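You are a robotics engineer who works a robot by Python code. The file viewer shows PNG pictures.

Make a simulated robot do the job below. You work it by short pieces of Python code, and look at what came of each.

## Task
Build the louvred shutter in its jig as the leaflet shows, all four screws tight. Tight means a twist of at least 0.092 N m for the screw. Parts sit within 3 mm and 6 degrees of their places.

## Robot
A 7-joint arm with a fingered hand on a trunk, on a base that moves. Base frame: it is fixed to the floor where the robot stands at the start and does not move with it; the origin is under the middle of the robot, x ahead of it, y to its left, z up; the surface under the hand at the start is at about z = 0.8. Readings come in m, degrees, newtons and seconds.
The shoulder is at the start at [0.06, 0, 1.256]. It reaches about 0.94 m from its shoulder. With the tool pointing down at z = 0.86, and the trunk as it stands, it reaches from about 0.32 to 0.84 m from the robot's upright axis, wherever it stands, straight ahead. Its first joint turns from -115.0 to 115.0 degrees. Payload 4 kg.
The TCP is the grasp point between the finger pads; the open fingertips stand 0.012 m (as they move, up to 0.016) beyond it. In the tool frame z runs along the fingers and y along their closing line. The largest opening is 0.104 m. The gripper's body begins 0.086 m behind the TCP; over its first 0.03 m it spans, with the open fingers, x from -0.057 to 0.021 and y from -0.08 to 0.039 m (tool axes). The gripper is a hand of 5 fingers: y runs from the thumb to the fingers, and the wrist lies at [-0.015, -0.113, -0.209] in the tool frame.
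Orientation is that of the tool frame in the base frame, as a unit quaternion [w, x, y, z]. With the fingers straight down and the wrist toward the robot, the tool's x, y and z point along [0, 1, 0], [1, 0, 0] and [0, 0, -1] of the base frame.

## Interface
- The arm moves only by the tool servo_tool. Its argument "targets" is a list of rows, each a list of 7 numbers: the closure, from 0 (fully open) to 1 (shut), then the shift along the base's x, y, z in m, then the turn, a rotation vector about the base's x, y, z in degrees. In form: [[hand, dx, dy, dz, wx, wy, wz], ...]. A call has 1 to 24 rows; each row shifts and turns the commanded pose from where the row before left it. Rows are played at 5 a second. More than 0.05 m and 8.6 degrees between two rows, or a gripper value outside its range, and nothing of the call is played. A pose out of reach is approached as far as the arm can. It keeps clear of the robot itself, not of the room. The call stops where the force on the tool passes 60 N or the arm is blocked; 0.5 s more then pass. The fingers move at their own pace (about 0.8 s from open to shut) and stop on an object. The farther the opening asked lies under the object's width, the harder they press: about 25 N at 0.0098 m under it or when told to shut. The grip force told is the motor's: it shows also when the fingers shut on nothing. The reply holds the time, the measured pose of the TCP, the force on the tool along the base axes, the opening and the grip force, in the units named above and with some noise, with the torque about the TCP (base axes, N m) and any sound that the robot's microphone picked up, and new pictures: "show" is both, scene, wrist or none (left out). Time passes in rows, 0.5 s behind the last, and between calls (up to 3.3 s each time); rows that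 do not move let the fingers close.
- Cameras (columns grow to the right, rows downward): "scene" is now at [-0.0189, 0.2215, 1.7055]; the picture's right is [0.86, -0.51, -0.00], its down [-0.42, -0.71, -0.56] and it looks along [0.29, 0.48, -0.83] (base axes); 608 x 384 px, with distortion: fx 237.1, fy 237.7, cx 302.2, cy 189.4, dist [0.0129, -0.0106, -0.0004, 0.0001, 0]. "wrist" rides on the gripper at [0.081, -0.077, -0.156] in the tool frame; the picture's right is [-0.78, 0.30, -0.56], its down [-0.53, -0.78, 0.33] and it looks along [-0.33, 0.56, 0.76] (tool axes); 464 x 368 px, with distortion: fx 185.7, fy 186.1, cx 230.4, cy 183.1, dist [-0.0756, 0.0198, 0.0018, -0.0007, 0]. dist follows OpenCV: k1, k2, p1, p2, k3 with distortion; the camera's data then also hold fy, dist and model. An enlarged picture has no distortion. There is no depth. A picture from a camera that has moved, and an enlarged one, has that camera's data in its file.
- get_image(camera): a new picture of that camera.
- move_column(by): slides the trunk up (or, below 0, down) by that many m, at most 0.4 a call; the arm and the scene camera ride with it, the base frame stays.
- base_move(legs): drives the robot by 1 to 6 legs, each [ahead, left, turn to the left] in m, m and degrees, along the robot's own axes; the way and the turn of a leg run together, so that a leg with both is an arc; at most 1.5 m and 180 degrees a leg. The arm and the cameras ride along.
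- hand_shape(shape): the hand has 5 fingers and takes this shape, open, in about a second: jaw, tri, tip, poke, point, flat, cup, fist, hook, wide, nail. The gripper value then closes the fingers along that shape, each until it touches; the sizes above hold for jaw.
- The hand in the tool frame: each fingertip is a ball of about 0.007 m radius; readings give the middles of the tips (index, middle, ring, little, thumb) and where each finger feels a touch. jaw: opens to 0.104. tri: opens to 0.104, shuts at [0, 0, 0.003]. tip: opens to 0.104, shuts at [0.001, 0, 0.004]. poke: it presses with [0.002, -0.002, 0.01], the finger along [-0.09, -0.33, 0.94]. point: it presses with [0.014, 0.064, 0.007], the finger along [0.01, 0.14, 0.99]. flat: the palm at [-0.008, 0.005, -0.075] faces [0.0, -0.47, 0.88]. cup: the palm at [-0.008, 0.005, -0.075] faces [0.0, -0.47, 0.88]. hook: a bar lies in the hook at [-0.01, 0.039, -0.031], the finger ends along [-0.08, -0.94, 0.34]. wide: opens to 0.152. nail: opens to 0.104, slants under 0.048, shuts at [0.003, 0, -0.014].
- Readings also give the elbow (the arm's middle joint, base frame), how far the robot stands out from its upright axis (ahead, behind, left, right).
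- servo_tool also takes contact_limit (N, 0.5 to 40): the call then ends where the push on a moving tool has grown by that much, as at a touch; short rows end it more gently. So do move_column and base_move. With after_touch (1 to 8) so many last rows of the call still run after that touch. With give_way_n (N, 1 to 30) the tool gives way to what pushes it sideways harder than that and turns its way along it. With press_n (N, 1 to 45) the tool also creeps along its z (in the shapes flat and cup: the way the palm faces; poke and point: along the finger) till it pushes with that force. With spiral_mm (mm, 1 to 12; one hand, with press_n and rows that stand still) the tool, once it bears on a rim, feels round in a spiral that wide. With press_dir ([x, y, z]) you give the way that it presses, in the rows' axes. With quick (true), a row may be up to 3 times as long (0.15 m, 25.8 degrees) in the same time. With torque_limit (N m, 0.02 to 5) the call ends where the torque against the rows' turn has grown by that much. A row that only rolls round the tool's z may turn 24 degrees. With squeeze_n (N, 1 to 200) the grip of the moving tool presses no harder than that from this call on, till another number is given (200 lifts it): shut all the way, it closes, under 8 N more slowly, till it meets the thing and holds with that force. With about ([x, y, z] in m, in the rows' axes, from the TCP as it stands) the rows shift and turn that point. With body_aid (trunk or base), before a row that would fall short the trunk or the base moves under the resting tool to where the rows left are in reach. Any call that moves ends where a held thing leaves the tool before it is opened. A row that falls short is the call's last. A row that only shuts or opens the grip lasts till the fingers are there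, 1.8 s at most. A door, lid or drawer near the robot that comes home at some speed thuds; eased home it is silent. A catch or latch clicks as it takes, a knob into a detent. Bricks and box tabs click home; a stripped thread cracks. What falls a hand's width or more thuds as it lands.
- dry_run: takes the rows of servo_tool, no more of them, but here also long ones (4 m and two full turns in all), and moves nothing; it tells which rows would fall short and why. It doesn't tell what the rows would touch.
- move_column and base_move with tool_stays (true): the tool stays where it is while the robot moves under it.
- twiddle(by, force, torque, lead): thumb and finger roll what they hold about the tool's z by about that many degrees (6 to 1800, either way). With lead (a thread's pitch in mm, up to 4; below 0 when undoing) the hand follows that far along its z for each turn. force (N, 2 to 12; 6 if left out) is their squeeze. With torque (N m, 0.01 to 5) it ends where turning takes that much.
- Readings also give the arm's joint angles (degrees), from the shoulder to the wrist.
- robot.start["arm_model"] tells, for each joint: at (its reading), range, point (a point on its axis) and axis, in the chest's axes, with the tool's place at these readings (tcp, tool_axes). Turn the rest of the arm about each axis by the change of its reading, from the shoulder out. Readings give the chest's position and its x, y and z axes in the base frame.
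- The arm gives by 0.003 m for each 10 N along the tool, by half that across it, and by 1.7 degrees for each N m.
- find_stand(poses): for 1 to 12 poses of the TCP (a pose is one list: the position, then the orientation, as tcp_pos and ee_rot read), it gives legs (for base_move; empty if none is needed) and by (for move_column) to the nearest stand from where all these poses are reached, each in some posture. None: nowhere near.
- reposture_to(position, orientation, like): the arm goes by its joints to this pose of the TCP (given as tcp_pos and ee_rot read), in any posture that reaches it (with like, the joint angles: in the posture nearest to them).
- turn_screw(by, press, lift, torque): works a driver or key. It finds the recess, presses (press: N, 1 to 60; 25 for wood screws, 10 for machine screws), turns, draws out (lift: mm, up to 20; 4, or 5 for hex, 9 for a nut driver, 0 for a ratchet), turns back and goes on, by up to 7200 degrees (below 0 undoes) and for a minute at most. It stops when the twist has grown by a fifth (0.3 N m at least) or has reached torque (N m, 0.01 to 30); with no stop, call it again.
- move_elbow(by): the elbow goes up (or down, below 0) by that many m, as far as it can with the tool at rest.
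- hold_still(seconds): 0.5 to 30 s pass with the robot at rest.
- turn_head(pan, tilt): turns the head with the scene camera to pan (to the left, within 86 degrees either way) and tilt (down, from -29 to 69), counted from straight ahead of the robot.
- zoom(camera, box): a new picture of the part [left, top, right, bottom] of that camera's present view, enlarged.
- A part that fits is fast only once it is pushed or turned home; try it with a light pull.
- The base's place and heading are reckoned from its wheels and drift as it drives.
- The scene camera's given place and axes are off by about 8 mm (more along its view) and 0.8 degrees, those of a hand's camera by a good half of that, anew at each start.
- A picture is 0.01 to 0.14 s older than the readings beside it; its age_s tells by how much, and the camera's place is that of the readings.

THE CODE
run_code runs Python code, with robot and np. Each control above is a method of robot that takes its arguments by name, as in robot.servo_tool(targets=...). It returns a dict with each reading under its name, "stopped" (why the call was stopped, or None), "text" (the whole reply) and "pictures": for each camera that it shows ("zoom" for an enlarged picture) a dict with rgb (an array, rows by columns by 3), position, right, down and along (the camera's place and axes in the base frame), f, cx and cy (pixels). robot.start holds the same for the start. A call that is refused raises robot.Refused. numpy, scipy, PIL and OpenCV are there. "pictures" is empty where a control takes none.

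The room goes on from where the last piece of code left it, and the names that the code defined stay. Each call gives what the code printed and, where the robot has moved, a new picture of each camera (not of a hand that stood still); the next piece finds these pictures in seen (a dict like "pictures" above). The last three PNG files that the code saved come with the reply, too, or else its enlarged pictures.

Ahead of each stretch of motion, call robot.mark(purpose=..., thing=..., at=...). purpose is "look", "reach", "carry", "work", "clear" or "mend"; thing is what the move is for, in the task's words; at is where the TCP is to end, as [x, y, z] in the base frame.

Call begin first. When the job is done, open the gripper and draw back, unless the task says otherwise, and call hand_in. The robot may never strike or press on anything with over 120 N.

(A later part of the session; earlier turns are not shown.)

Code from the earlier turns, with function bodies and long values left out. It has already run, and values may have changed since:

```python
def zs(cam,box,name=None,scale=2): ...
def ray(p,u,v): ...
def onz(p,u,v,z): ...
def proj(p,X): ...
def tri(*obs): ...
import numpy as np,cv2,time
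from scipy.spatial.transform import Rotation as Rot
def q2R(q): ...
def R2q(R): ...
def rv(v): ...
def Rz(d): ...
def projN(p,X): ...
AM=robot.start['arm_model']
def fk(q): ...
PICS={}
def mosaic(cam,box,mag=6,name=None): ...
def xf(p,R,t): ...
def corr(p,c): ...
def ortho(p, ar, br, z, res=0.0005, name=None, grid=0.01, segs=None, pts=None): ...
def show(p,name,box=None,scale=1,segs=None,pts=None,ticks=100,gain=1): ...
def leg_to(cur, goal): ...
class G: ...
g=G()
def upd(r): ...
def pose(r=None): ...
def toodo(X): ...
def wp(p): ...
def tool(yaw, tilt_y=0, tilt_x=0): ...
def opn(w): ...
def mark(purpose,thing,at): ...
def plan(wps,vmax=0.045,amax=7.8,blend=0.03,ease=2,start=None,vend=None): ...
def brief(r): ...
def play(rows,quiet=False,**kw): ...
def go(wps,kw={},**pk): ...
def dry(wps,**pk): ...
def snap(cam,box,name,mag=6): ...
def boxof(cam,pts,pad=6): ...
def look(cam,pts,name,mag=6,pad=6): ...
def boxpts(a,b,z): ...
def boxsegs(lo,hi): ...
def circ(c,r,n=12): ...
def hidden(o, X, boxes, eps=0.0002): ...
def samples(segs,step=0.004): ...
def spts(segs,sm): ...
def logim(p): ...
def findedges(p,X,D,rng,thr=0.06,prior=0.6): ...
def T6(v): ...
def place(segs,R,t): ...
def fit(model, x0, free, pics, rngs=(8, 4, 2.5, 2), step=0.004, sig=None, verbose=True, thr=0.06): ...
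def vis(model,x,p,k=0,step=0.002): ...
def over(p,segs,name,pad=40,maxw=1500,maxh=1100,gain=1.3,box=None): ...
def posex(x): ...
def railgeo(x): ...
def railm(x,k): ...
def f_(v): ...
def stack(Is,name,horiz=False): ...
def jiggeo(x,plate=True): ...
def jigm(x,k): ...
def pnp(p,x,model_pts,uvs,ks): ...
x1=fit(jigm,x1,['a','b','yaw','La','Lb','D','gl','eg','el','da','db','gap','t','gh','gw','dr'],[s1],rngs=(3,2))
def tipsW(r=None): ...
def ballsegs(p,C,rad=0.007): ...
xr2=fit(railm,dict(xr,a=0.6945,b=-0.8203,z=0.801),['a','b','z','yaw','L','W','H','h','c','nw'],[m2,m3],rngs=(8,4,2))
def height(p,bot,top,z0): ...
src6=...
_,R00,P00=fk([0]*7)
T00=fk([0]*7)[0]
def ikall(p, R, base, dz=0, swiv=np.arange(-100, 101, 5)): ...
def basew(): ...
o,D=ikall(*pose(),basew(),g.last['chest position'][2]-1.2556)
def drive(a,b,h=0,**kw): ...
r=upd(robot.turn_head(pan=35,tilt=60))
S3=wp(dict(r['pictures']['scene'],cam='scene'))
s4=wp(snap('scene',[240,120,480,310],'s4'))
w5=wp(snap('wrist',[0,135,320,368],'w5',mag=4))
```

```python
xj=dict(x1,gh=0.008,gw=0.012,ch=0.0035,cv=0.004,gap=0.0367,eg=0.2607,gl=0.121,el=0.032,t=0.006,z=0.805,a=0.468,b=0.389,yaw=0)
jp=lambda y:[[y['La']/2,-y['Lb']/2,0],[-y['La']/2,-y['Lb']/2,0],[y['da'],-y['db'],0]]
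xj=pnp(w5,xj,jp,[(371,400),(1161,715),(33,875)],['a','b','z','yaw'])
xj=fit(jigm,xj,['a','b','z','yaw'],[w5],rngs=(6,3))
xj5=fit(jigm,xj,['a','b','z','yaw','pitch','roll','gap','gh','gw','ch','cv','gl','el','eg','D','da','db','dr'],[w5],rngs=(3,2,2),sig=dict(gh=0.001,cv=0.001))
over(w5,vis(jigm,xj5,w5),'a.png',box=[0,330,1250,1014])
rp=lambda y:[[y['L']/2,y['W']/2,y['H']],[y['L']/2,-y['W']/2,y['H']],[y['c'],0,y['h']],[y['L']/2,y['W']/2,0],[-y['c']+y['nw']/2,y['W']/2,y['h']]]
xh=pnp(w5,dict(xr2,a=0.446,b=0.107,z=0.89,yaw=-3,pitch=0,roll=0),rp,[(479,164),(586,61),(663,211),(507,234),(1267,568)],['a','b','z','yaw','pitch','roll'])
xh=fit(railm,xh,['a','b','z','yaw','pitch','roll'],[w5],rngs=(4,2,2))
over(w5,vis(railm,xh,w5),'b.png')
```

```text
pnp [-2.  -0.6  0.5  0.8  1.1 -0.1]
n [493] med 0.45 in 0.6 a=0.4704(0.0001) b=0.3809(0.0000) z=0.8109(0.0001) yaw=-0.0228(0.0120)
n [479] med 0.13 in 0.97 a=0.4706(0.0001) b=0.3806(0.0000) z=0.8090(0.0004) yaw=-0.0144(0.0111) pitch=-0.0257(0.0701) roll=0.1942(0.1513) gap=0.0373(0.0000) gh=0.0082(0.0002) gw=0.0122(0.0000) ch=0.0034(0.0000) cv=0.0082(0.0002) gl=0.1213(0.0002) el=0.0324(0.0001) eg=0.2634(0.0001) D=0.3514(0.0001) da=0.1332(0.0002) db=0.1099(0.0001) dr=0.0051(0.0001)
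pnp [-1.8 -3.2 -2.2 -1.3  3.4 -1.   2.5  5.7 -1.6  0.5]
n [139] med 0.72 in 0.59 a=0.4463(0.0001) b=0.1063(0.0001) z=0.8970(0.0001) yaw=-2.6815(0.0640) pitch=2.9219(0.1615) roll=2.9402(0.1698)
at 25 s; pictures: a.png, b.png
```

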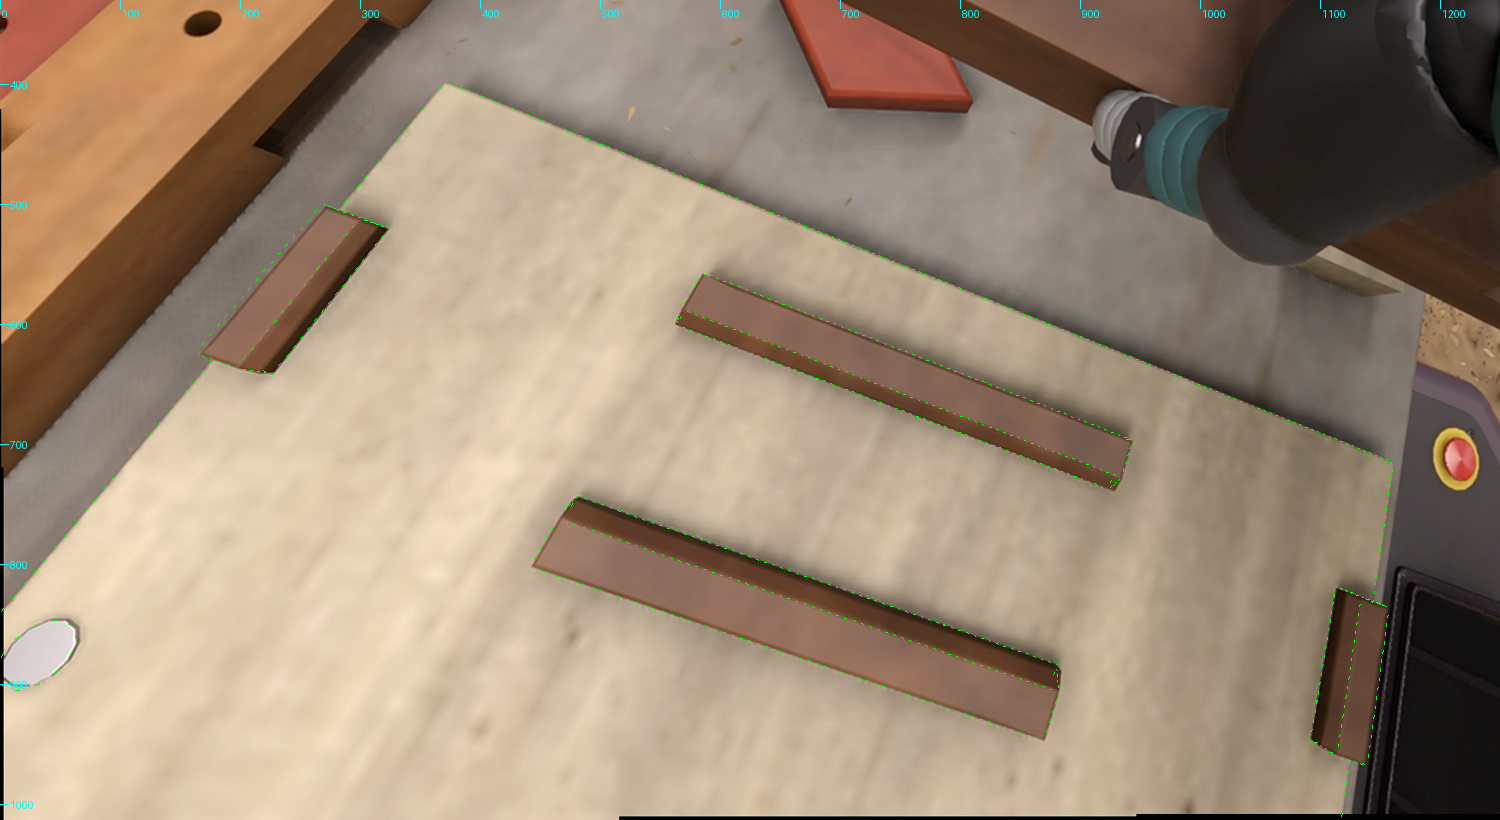

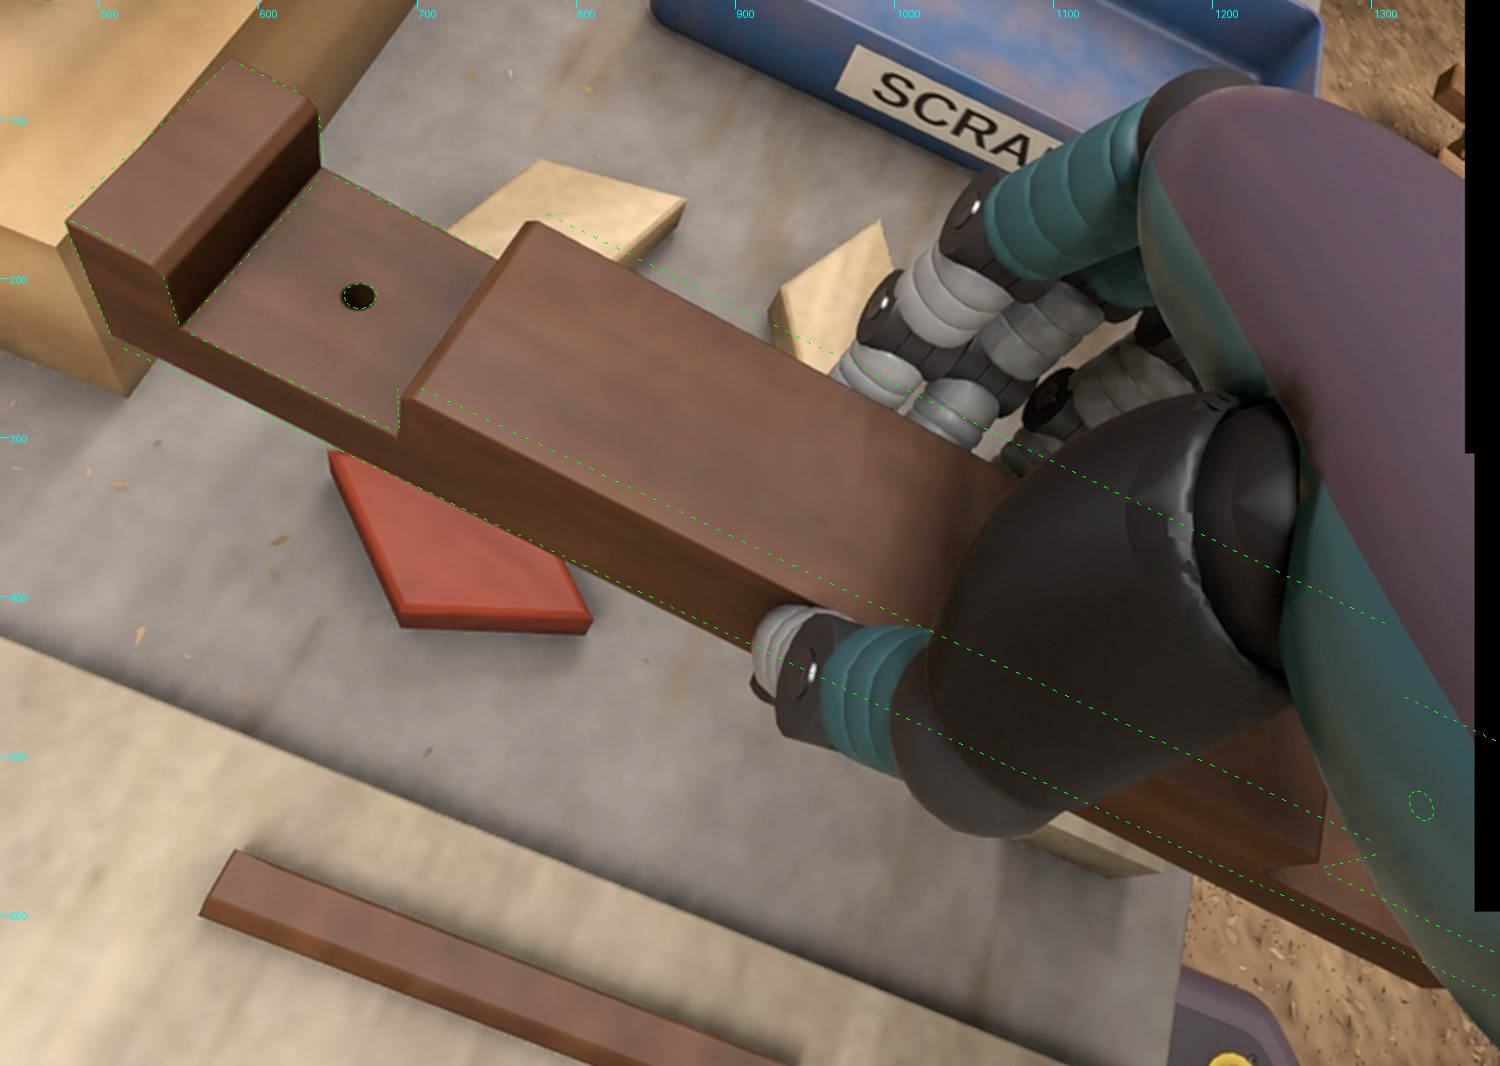

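```python
xh=pnp(w5,dict(xr2,a=0.446,b=0.107,z=0.89,yaw=-3,pitch=0,roll=0),rp,[(479,164),(586,61),(663,211),(507,234),(1237,574)],['a','b','z','yaw','pitch','roll'])
xh=fit(railm,xh,['a','b','z','yaw','pitch','roll'],[w5],rngs=(4,2,2))
xh2=fit(railm,xh,['a','b','z','yaw','pitch','roll','W','H','h','c','nw'],[w5],rngs=(2,2))
over(w5,vis(railm,xh2,w5),'b.png')
xj5=fit(jigm,dict(xj5,cv=0.004,gap=0.037,eg=0.2625),['a','b','z','yaw','pitch','roll','gap','gw','ch','gl','el','eg','D','da','db','dr'],[w5],rngs=(2,2))
p_,R_=pose();Rh,th=posex(xh2);print('in hand',R_.T@(th+Rh@[0,0,0.028]-p_), R_.T@Rh)
```

```text
pnp [-0.3 -1.2 -1.1 -0.5  1.3  0.3  0.8  1.4 -0.5  0.1]
n [195] med 0.13 in 0.94 a=0.4482(0.0001) b=0.1047(0.0001) z=0.8877(0.0001) yaw=-2.5720(0.0441) pitch=-1.4783(0.1208) roll=0.1697(0.0721)
n [201] med 0.1 in 0.93 a=0.4481(0.0001) b=0.1046(0.0001) z=0.8871(0.0003) yaw=-2.5379(0.0526) pitch=-1.5735(0.1437) roll=-0.2409(0.2094) W=0.0357(0.0001) H=0.0359(0.0004) h=0.0177(0.0003) c=0.0979(0.0001) nw=0.0359(0.0001)
n [464] med 0.17 in 0.95 a=0.4706(0.0001) b=0.3806(0.0000) z=0.8089(0.0005) yaw=-0.0171(0.0109) pitch=-0.0839(0.0564) roll=0.1498(0.1584) gap=0.0373(0.0000) gw=0.0122(0.0000) ch=0.0034(0.0000) gl=0.1213(0.0001) el=0.0324(0.0001) eg=0.2634(0.0001) D=0.3515(0.0001) da=0.1332(0.0002) db=0.1099(0.0001) dr=0.0052(0.0001)
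in hand [-0.0118  0.0017  0.0003] [[ 0.9708  0.0438  0.2357]
 [ 0.0467 -0.9989 -0.0064]
 [ 0.2352  0.0172 -0.9718]]
at 25 s; pictures: b.png
```

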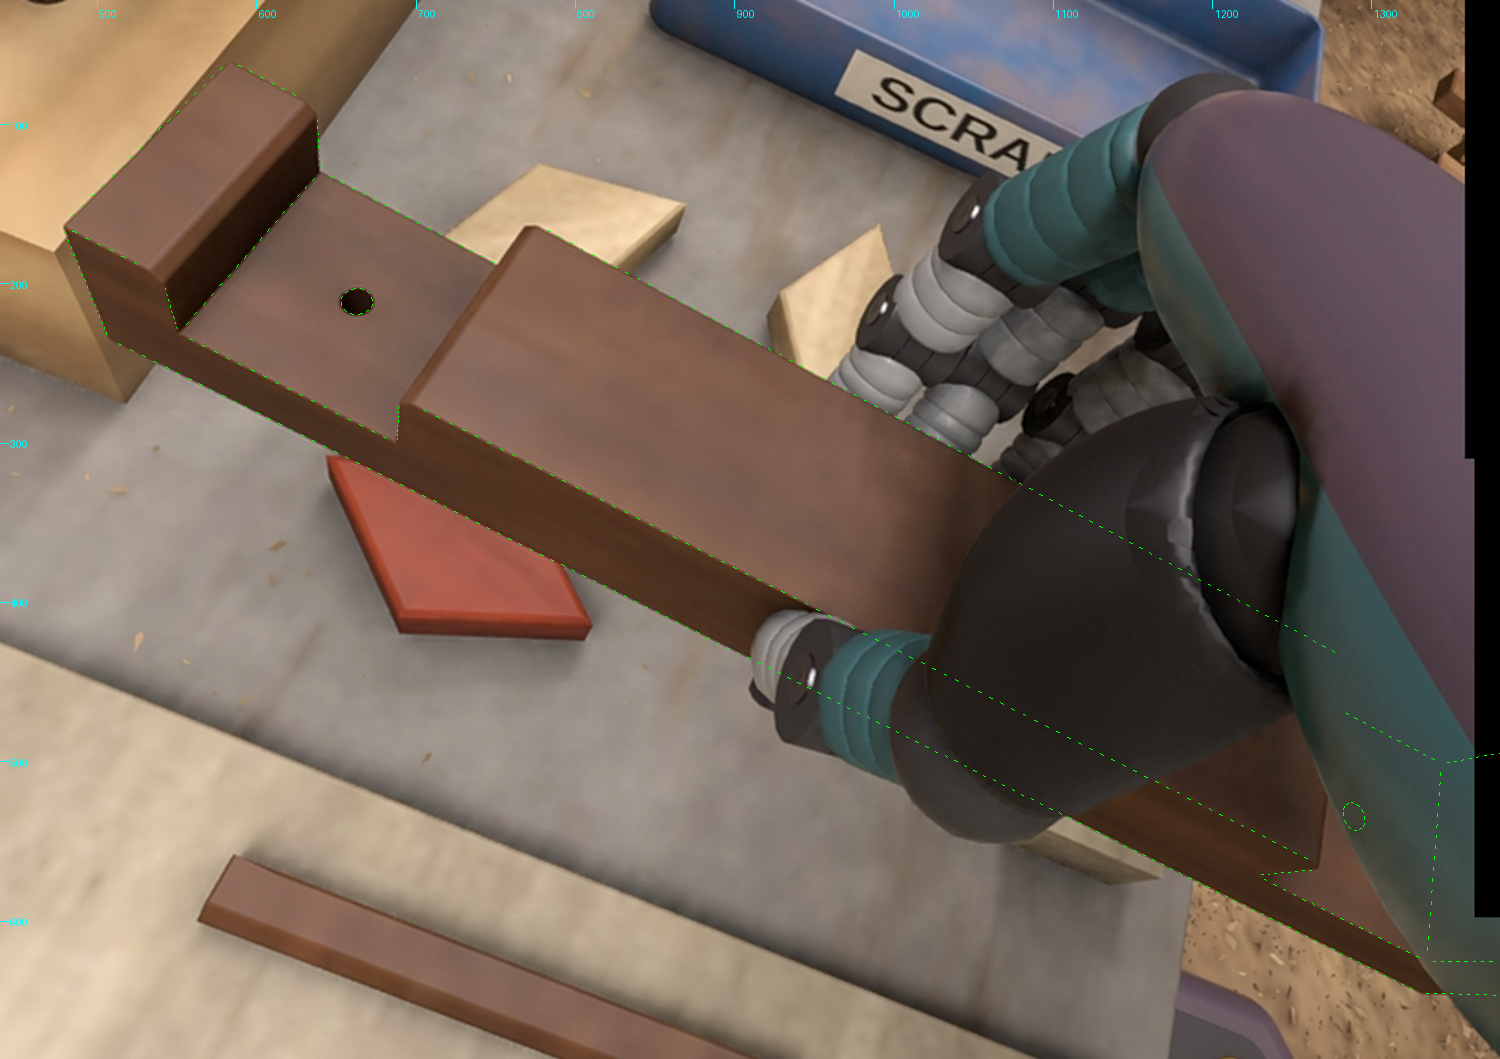

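```python
g.cal['wrist']=np.array([0.0055,0.0018,-0.004,0,0,0])
w5=wp(PICS['w5']);d_=-0.004*w5['along']
def sh(x,d): return dict(x,a=x['a']+d[0],b=x['b']+d[1],z=x['z']+d[2])
xh2=sh(xh2,d_);xj5=sh(xj5,d_)
def inhand(x,r=None):
    p_,R_=pose(r);Rh,th=posex(x);return R_.T@Rh,R_.T@(th-p_)
def handfor(ih,R,t):
    Rt=R@ih[0].T;return np.array(t)-Rt@ih[1],Rt
ih=inhand(xh2)
Rj,tj=Rz(xj5['yaw']),np.array([xj5['a'],xj5['b'],xj5['z']])
seat=tj+Rj@[0,-xj5['D']/2,0];pT,RT=handfor(ih,Rj,seat);print(seat,pT,RT)
o,D=ikall(pT,RT,basew())
for s,fl,q,E in o:
    if fl==0 and s>=50: print(s,q.round(0),E.round(2))
dry([(pT+[0,0,0.06],RT),(pT+[0,0,0.02],),(pT,)])
```

```text
[0.471  0.2071 0.8122] [0.4818 0.207  0.84  ] [[ 0.9709  0.0464  0.2352]
 [ 0.0436 -0.9989  0.0172]
 [ 0.2357 -0.0064 -0.9718]]
50 [  32.   82.   41.  110. -120.   77. -177.] [0.38 0.09 1.3 ]
55 [  35.   85.   44.  110. -123.   80. -180.] [0.37 0.07 1.29]
60 [  38.   88.   47.  110. -125.   84.  178.] [0.36 0.06 1.27]
65 [  40.   91.   50.  110. -128.   87.  176.] [0.35 0.04 1.25]
70 [  43.   94.   53.  110. -131.   90.  173.] [0.34 0.03 1.23]
75 [  45.   97.   55.  110. -134.   93.  170.] [0.32 0.02 1.21]
80 [  48.  101.   58.  110. -137.   96.  167.] [0.31 0.02 1.19]
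85 [  50.  104.   60.  110. -140.   99.  164.] [0.3  0.01 1.17]
90 [  52.  108.   62.  110. -143.  101.  161.] [0.29 0.01 1.15]
95 [  54.  112.   64.  110. -147.  104.  158.] [0.27 0.01 1.13]
100 [  56.  115.   67.  110. -151.  106.  154.] [0.26 0.01 1.11]
6 every row is in reach
fingertips at the last pose, as now bent (base frame): [[0.365, 0.373, 0.838], [0.351, 0.366, 0.834], [0.336, 0.359, 0.833], [0.32, 0.351, 0.842], [0.34, 0.41, 0.838]]
at 25 s; pictures: scene, wrist
```

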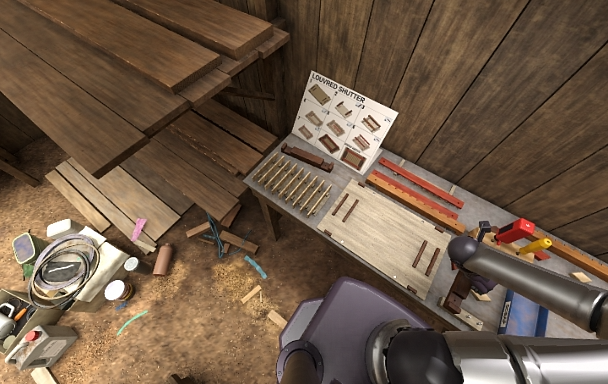

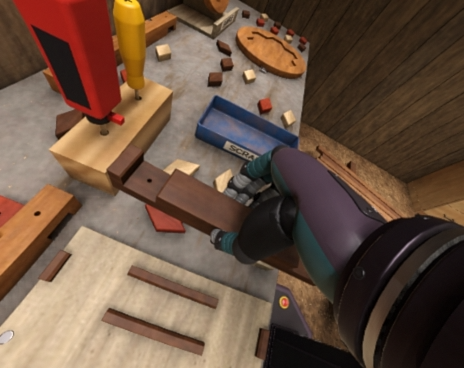

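```python
mark('carry','rail',pT)
r=go([(pT+[0,0,0.05],RT),(pT+[0,0,0.02],)],vmax=0.03)
def partnow(x,ih):
    p_,R_=pose();R=R_@ih[0];t=p_+R_@ih[1];y,pi,ro=Rot.from_matrix(R).as_euler('ZYX',degrees=True)
    return dict(x,a=t[0],b=t[1],z=t[2],yaw=y,pitch=pi,roll=ro)
w6=wp(snap('wrist',[60,140,320,330],'w6',mag=4))
P6=['a','b','z','yaw','pitch','roll']
xh3=fit(railm,partnow(xh2,ih),P6,[w6],rngs=(6,3,2))
def withocc(model,occ):
    def f(x,k):
        S,B,R,t=model(x,k);return S,B+occ(R,t),R,t
    return f
xj6=fit(jigm,xj5,['a','b','z','yaw'],[w6],rngs=(8,4,2))
over(w6,vis(railm,xh3,w6)+[s for s in vis(jigm,xj6,w6) if s[0][1]<0.33],'a.png',box=[0,0,w6['rgb'].shape[1],w6['rgb'].shape[0]])
print('rail-seat',xh3['a']-xj6['a'],xh3['b']-xj6['b']+xj6['D']/2,xh3['z']-xj6['z'],xh3['yaw']-xj6['yaw'])
```

```text
t 27.0 p [0.4814 0.2071 0.8603] y [ 0.045 -0.999 -0.004] z [ 0.234  0.015 -0.972] F [-0.7  0.2 -1.3] M [ 0.01 -0.02  0.  ] open 0.0266 grip 25.5 q [43.6, 91.6, 54.4, 113.2, -128.6, 91.8, 172.7] | stop: None | touch: [[0.0045, 0.0181, 0.004], [-0.0107, 0.0165, 0.0035], [-0.0284, 0.017, 0.0009], [-0.0427, 0.0141, -0.0123], [-0.0003, -0.019, 0.0034]] ; joints allow a turn about the tool's z of: [20.0, -50.0]
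n [202] med 0.15 in 0.96 a=0.4688(0.0001) b=0.2072(0.0001) z=0.8332(0.0001) yaw=-0.0282(0.0392) pitch=-0.0134(0.1064) roll=-0.0876(0.0736)
n [283] med 0.59 in 0.68 a=0.4697(0.0001) b=0.3814(0.0000) z=0.8127(0.0001) yaw=0.0173(0.0246)
rail-seat -0.0009384148987601759 0.0016063887905992946 0.020527451203741776 -0.04540572010335209
at 27 s; pictures: scene, wrist, a.png
```

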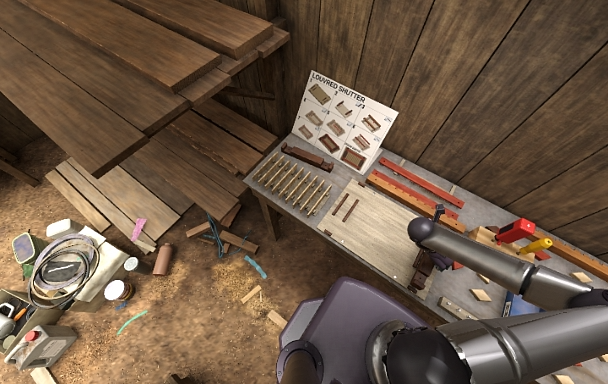

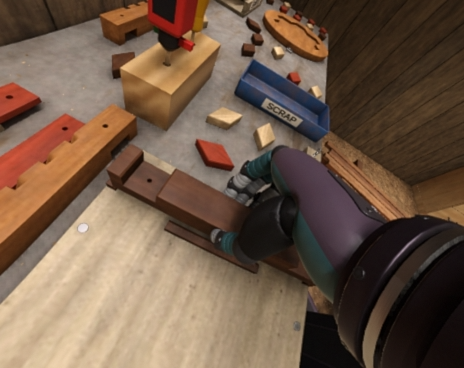

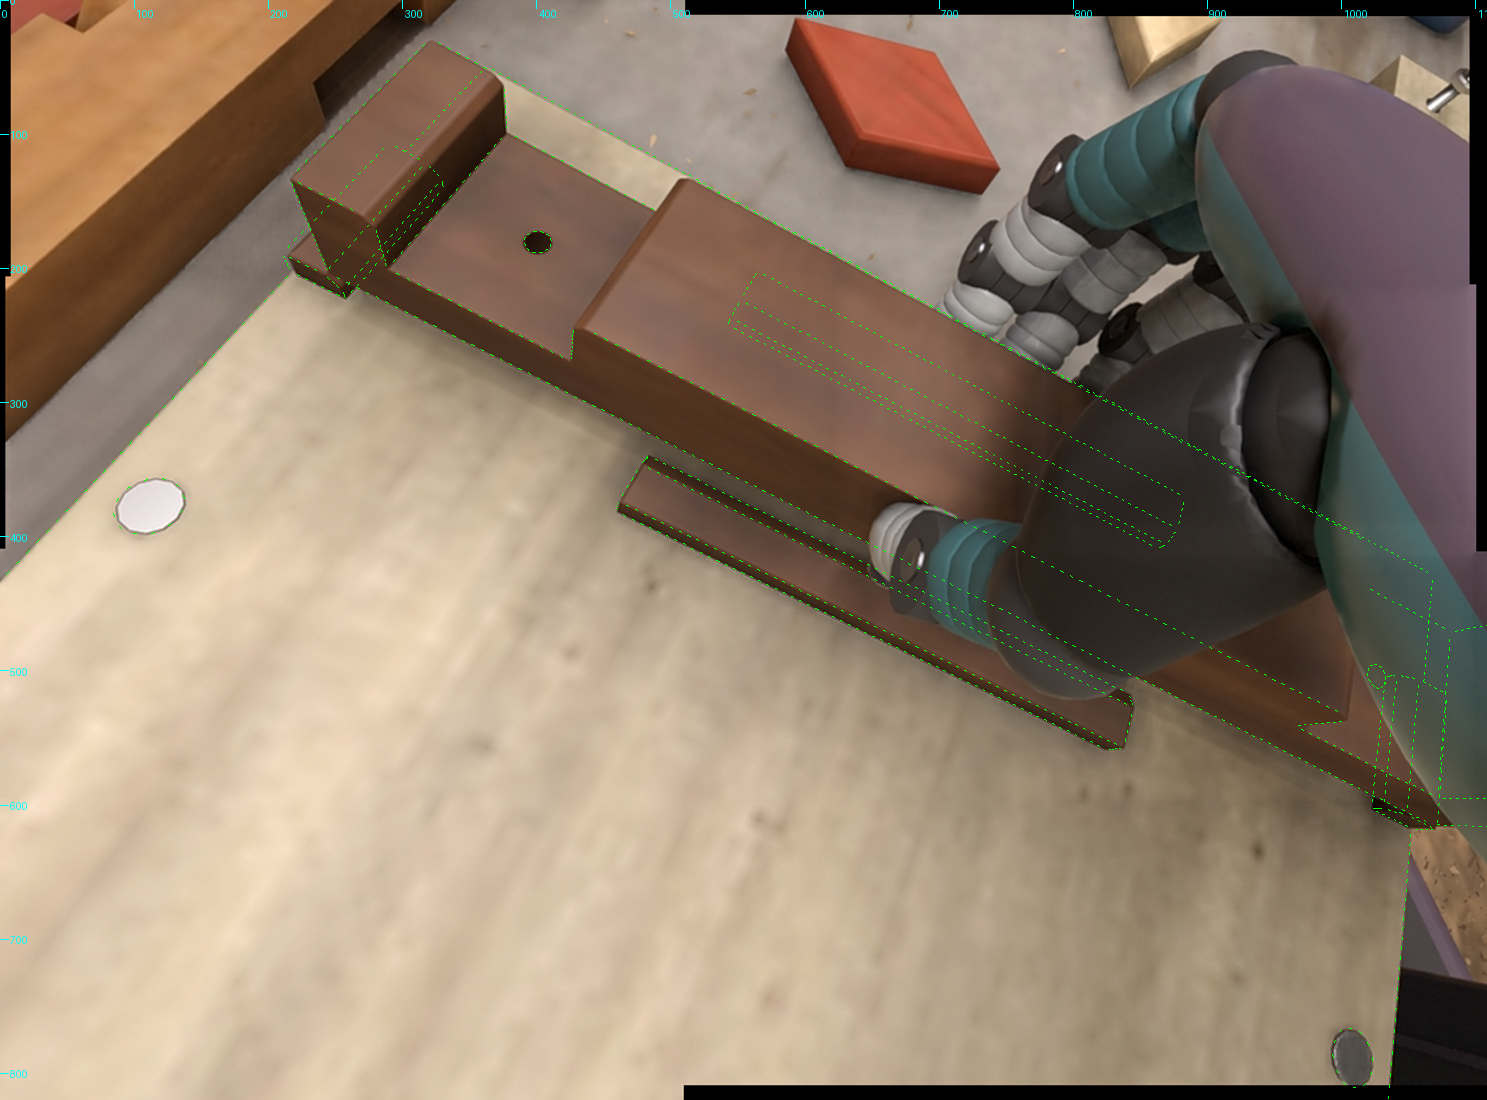

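```python
src7=r'''
HANDPOLY=np.array([(222,190),(236,165),(246,153),(272,144),(295,145),(335,165),(370,195),(392,215),(464,205),(464,368),(350,368),(333,320),(330,300),(308,280),(295,248),(275,262),(245,273),(222,270),(205,250),(208,230),(240,224),(248,208),(236,203)],float)
def addmask(p,poly=HANDPOLY,hulls=[]):
    M=np.zeros(p['rgb'].shape[:2],np.uint8)
    if p.get('cam')=='wrist' and poly is not None:
        K=np.array([[185.7,0,230.4],[0,186.1,183.1],[0,0,1]]);u=cv2.undistortPoints(poly[:,None,:],K,np.array([-0.0756,0.0198,0.0018,-0.0007,0]))[:,0]
        cv2.fillPoly(M,[np.round(u*p['f']+[p['cx'],p['cy']]).astype(np.int32)],1)
    for H in hulls:
        cv2.fillConvexPoly(M,cv2.convexHull(np.round(projN(p,H)).astype(np.int32)),1)
    p['mask']=cv2.dilate(M,np.ones((7,7),np.uint8))>0;return p
def hullsof(model,x):
    S,B,R,t=model(x,0);return [boxpts([lo[0],hi[0]],[lo[1],hi[1]],[lo[2],hi[2]])@R.T+t for lo,hi in B]
'''
exec(src7)
A5=addmask(dict(w5),hulls=hullsof(railm,xh2));A6=addmask(dict(w6),hulls=hullsof(railm,xh3))
xjj=fit(jigm,xj6,['a','b','z','yaw','La','Lb','gap','gw','gh','ch','gl','el','eg','D','da','db','dr'],[A5,A6],rngs=(3,2,2))
print('rail-seat',xh3['a']-xjj['a'],xh3['b']-xjj['b']+xjj['D']/2,xh3['z']-xjj['z'],xh3['yaw']-xjj['yaw'])
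x_=fit(jigm,xjj,P6,[A6],rngs=(3,2,2));x_=fit(jigm,xjj,P6,[A5],rngs=(3,2,2))
for k in('w5','w6'):
    m=PICS[k];r_=m['r'];R_=q2R(r_['ee_rot']);print(R_.T@(m['position']-r_['tcp_pos']),R_.T@m['along'],R_.T@m['right'])
```

```text
n [323, 147] med 0.35 in 0.83 a=0.4659(0.0015) b=4.3370(2.0077) z=0.8233(0.0052) yaw=0.0559(0.0139) La=0.2870(0.0002) Lb=8.3623(4.0155) gap=0.0363(0.0000) gw=0.0126(0.0001) gh=0.0080(0.0002) ch=0.0037(0.0001) gl=0.1213(0.0002) el=0.0325(0.0001) eg=0.2623(0.0002) D=8.2625(4.0155) da=0.1332(0.0001) db=4.0657(2.0077) dr=0.0049(0.0001)
rail-seat 0.0029318233186819143 0.001432583132879195 0.009893968506912598 -0.0840574822328451
n [149] med 0.21 in 0.87 a=0.4678(0.0021) b=4.3370(0.0001) z=0.8311(0.0080) yaw=0.0276(0.0293) pitch=-0.0889(0.0627) roll=0.2578(0.1125)
n [322] med 0.35 in 0.81 a=0.4666(0.0013) b=4.3370(0.0001) z=0.8355(0.0148) yaw=0.0479(0.0181) pitch=-0.0044(0.0861) roll=0.3182(0.2046)
[ 0.083  -0.0777 -0.1558] [-0.3348  0.5568  0.7602] [-0.7766  0.2938 -0.5573]
[ 0.0813 -0.0779 -0.1571] [-0.3338  0.5563  0.761 ] [-0.7767  0.2951 -0.5564]
at 27 s; pictures: none, as the robot has not moved
```

```python
L_=[robot.get_image(camera='wrist')['pictures']['wrist'] for i in range(8)]
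for p in L_: print(p['position'],p['right'],p['along'],p['age_s'])
print(seen['wrist']['position'],seen['wrist']['right'],seen['wrist']['along'])
print(g.last['tcp_pos'],g.last['ee_rot'])
for k in('w2','w3','w4','t1','w5','w6'):
    m=PICS[k];r_=m['r'];R_=q2R(r_['ee_rot']);print(k,R_.T@(m['position']-r_['tcp_pos']),R_.T@m['along'],R_.T@m['right'])
```

```text
[0.3521 0.4778 1.0324] [-0.6495 -0.6709  0.3579] [ 0.1244 -0.5581 -0.8204] 0.038
[0.3521 0.4778 1.0324] [-0.6495 -0.6709  0.3579] [ 0.1244 -0.5581 -0.8204] 0.038
[0.3521 0.4778 1.0324] [-0.6495 -0.6709  0.3579] [ 0.1244 -0.5581 -0.8204] 0.038
[0.3521 0.4778 1.0324] [-0.6495 -0.6709  0.3579] [ 0.1244 -0.5581 -0.8204] 0.038
[0.3521 0.4778 1.0324] [-0.6495 -0.6709  0.3579] [ 0.1244 -0.5581 -0.8204] 0.038
[0.3521 0.4778 1.0324] [-0.6495 -0.6709  0.3579] [ 0.1244 -0.5581 -0.8204] 0.038
[0.3521 0.4778 1.0324] [-0.6495 -0.6709  0.3579] [ 0.1244 -0.5581 -0.8204] 0.038
[0.3521 0.4778 1.0324] [-0.6495 -0.6709  0.3579] [ 0.1244 -0.5581 -0.8204] 0.038
[0.3521 0.4778 1.0324] [-0.6495 -0.6709  0.3579] [ 0.1244 -0.5581 -0.8204]
[0.3501, 0.3899, 0.8603] [-0.03, 0.965, 0.235, 0.114]
w2 [ 0.0833 -0.0792 -0.1546] [-0.3345  0.5577  0.7597] [-0.7748  0.2962 -0.5586]
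w3 [ 0.0826 -0.0792 -0.1543] [-0.3329  0.5552  0.7622] [-0.7762  0.2976 -0.5558]
w4 [ 0.0801 -0.0775 -0.1532] [-0.3336  0.5576  0.7601] [-0.7763  0.2949 -0.5571]
t1 [ 0.0826 -0.0792 -0.1543] [-0.3329  0.5552  0.7622] [-0.7762  0.2976 -0.5558]
w5 [ 0.083  -0.0777 -0.1558] [-0.3348  0.5568  0.7602] [-0.7766  0.2938 -0.5573]
w6 [ 0.0813 -0.0779 -0.1571] [-0.3338  0.5563  0.761 ] [-0.7767  0.2951 -0.5564]
at 27 s; pictures: none, as the robot has not moved
```

```python
xjj=dict(xjj,b=xjj['b']-xjj['D']/2+0.3515/2,Lb=xjj['Lb']-xjj['D']+0.3515,db=xjj['db']-xjj['D']/2+0.3515/2,D=0.3515,z=0.8127,a=0.4697)
p_,R_=pose()
mark('carry','rail',p_+[0.001,-0.0014,-0.0205])
r=go([(p_+[0.001,-0.0014,-0.008],),(p_+[0.001,-0.0014,-0.026],)],vmax=0.005,ease=0,blend=0.002,kw=dict(contact_limit=6))
print(pose()[0]-p_)
w7=wp(snap('wrist',[60,140,320,330],'w7',mag=4))
xh4=fit(railm,partnow(xh2,ih),P6,[addmask(dict(w7))],rngs=(8,4,2))
A7=addmask(dict(w7),hulls=hullsof(railm,xh4))
xj7=fit(jigm,xjj,['a','b','z','yaw'],[A7],rngs=(8,4,2))
print('rail-seat',xh4['a']-xj7['a'],xh4['b']-xj7['b']+xj7['D']/2,xh4['z']-xj7['z'],xh4['yaw']-xj7['yaw'])
show(w7,'a.png',scale=1.3,gain=1.4)
```

```text
t 28.9 p [0.4819 0.2051 0.8423] y [ 0.043 -0.999 -0.005] z [ 0.234  0.015 -0.972] F [-1.4  2.9  0.8] M [ 0.05 -0.03 -0.11] open 0.0263 grip 24.2 q [43.7, 94.6, 53.2, 110.8, -131.2, 91.1, 172.6] | stop: stopped in row 6: the force on the tool changed by as much as was asked; the commanded pose now lies on the row's line, as far along as the tool got | touch: [[0.0074, 0.0174, 0.0043], [-0.0109, 0.017, 0.0047], [-0.0279, 0.0156, 0.0012], [-0.0428, 0.0157, -0.012], [-0.0013, -0.019, 0.0024]] ; joints allow a turn about the tool's z of: [10.0, -50.0] ; stopped in row 6: the force on the tool changed by as much as was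 asked; the commanded pose now lies on the row's line, as far along as the tool got
[ 0.0005 -0.002  -0.018 ]
n [124] med 0.13 in 0.9 a=0.4696(0.0001) b=0.2061(0.0001) z=0.8137(0.0002) yaw=0.1123(0.0709) pitch=0.5265(0.2138) roll=-0.4007(0.0808)
n [118] med 0.27 in 0.92 a=0.4680(0.0001) b=0.3814(0.0000) z=0.8124(0.0001) yaw=0.0465(0.0329)
rail-seat 0.0016228957233613284 0.00047148924600881603 0.0012906392254535826 0.06579092673499398
at 29 s; pictures: scene, wrist, a.png
```

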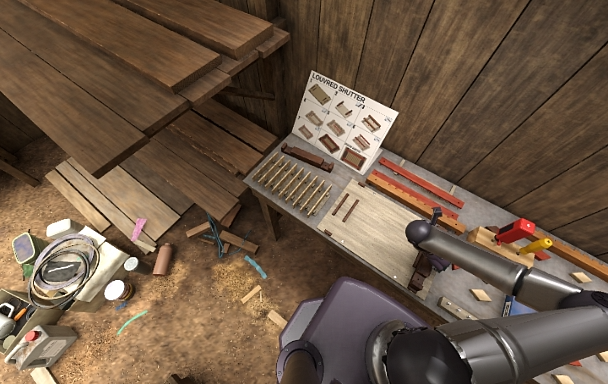

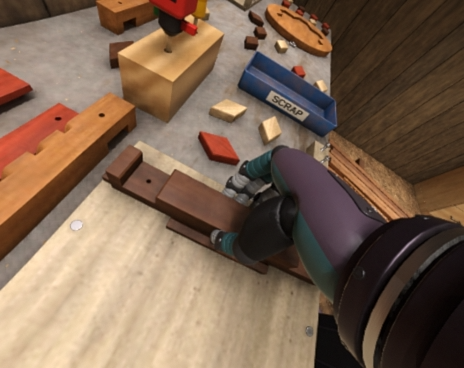

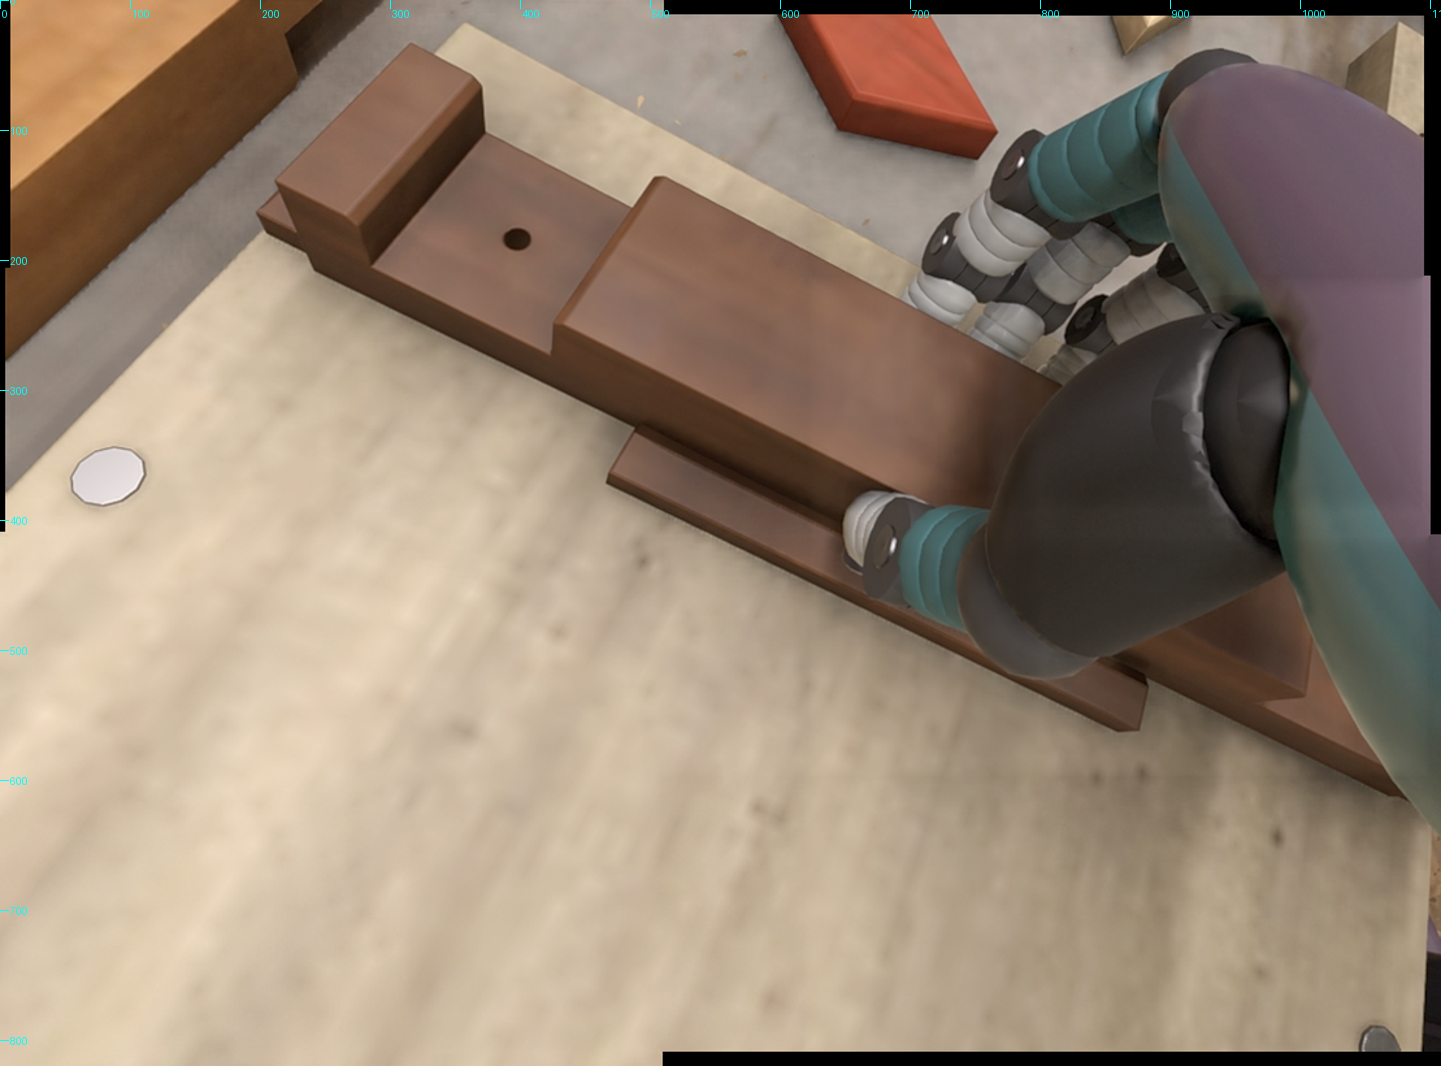

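```python
JD=dict(xjj,pitch=0,roll=0,t=0.01)
JW=dict(JD,a=0.469,b=0.3814,z=0.812,yaw=0.03)
def register(p,x0=None,rngs=(10,6,3,2),free=P6,occ=[]):
    # returns the picture moved so that the jig lies at JW
    x=fit(jigm,dict(JW,**(x0 or {})),free[:2]+['yaw'],[p],rngs=rngs[:2]);x=fit(jigm,x,free,[p],rngs=rngs[1:])
    R1,t1=posex(x);R0,t0=posex(JW);R=R0@R1.T
    return xf(p,R,t0-R@t1),x
s4=wp(PICS['s4'])
s4c,x=register(s4,dict(a=0.464,b=0.387,yaw=-1.1,z=0.81))
x=fit(jigm,dict(JW),['La','Lb','D','da','db','t','gap','eg','z','a','b'],[s4c],rngs=(3,2))
print(s4c['position'],s4['position'])
xr1=fit(railm,dict(xr2,H=0.036,h=0.018,a=0.5845,b=0.829,z=0.801,yaw=-96.5,pitch=0,roll=0),['a','b','yaw'],[s4c],rngs=(12,6,3))
xr1=fit(railm,xr1,['a','b','yaw','z'],[s4c],rngs=(3,2))
over(s4c,vis(railm,xr1,s4c),'a.png')
ortho(s4c,[0.30,0.90],[0.10,1.08],0.837,0.00065,'b.png',0.05)
```

```text
n [1261] med 2.12 in 0.3 a=0.4649(0.0001) b=0.3856(0.0000) yaw=-0.9575(0.0193)
n [1132] med 0.42 in 0.81 a=0.4683(0.0001) b=0.3858(0.0000) z=0.8035(0.0002) yaw=-0.9845(0.0261) pitch=0.0468(0.0373) roll=0.4044(0.0578)
n [1146] med 0.28 in 0.84 La=0.2820(0.0006) Lb=0.4438(0.0009) D=0.3463(0.0007) da=0.1303(0.0004) db=0.1077(0.0004) t=0.0118(0.0003) gap=0.0353(0.0001) eg=0.2590(0.0006) z=0.8254(0.0018) a=0.4626(0.0009) b=0.3827(0.0002)
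[0.0195 0.4576 1.7092] [0.0208 0.4636 1.7016]
n [232] med 1.11 in 0.46 a=0.5846(0.0001) b=0.8303(0.0002) yaw=-96.5805(0.0935)
n [189] med 0.66 in 0.63 a=0.5837(0.0010) b=0.8303(0.0006) yaw=-96.7149(0.0925) z=0.8019(0.0016)
at 29 s; pictures: a.png, b.png
```

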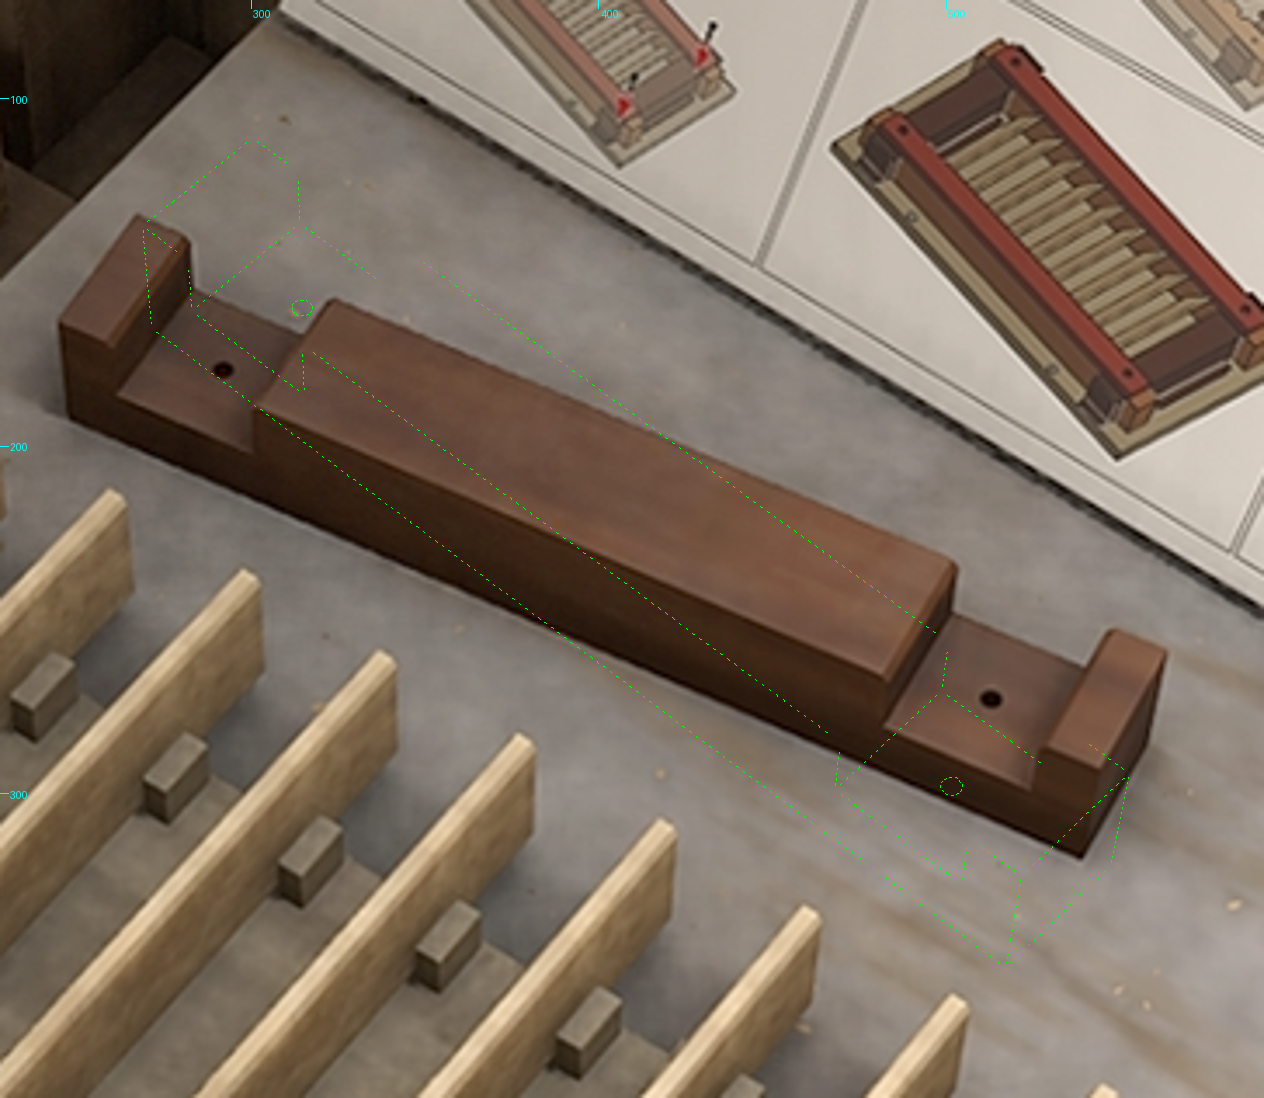

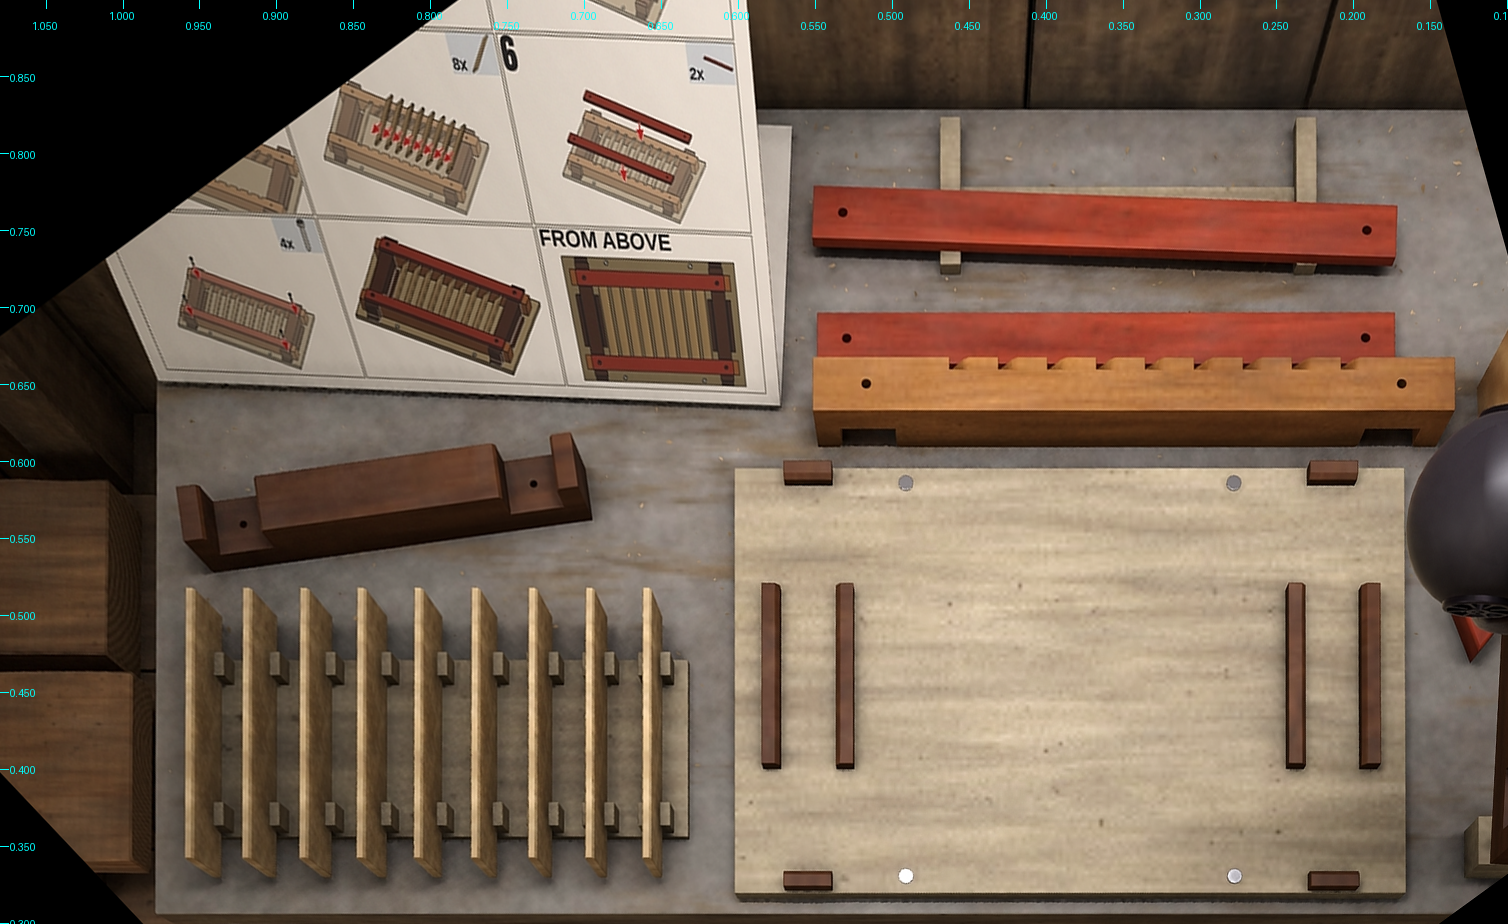

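```python
xr1=fit(railm,dict(xr2,H=0.036,h=0.018,a=0.5845,b=0.834,z=0.801,yaw=97.7,pitch=0,roll=0),['a','b','yaw'],[s4c],rngs=(8,4,3,2))
I1=over(s4c,vis(railm,xr1,s4c),None,maxh=500)
I2=over(s4c,vis(jigm,JW,s4c),'b.png',gain=1)
I1.save('a.png')
R1=tool(xr1['yaw']-90,13);c1=np.array([xr1['a'],xr1['b'],0.829])+Rz(xr1['yaw'])@[0.008,0,0]
o,D=ikall(c1,R1,basew());print(D,[(s,q.round(0)) for s,fl,q,E in o if s==0 and fl==0])
p_,R_=pose()
dry([(p_+[0,0,0.08],),(c1+[-0.02,-0.05,0.09],R1),(c1,)])
```

```text
n [292] med 0.36 in 0.88 a=0.5841(0.0001) b=0.8359(0.0001) yaw=97.8945(0.0556)
0.6770772122266867 [(np.int64(0), array([-51.,  95.,   0.,  29., -41.,  26.,  80.]))]
20 every row is in reach
fingertips at the last pose, as now bent (base frame): [[0.189, 1.029, 0.827], [0.198, 1.014, 0.823], [0.208, 0.999, 0.822], [0.216, 0.985, 0.831], [0.156, 0.998, 0.826]]
at 29 s; pictures: scene, wrist, b.png, a.png
```

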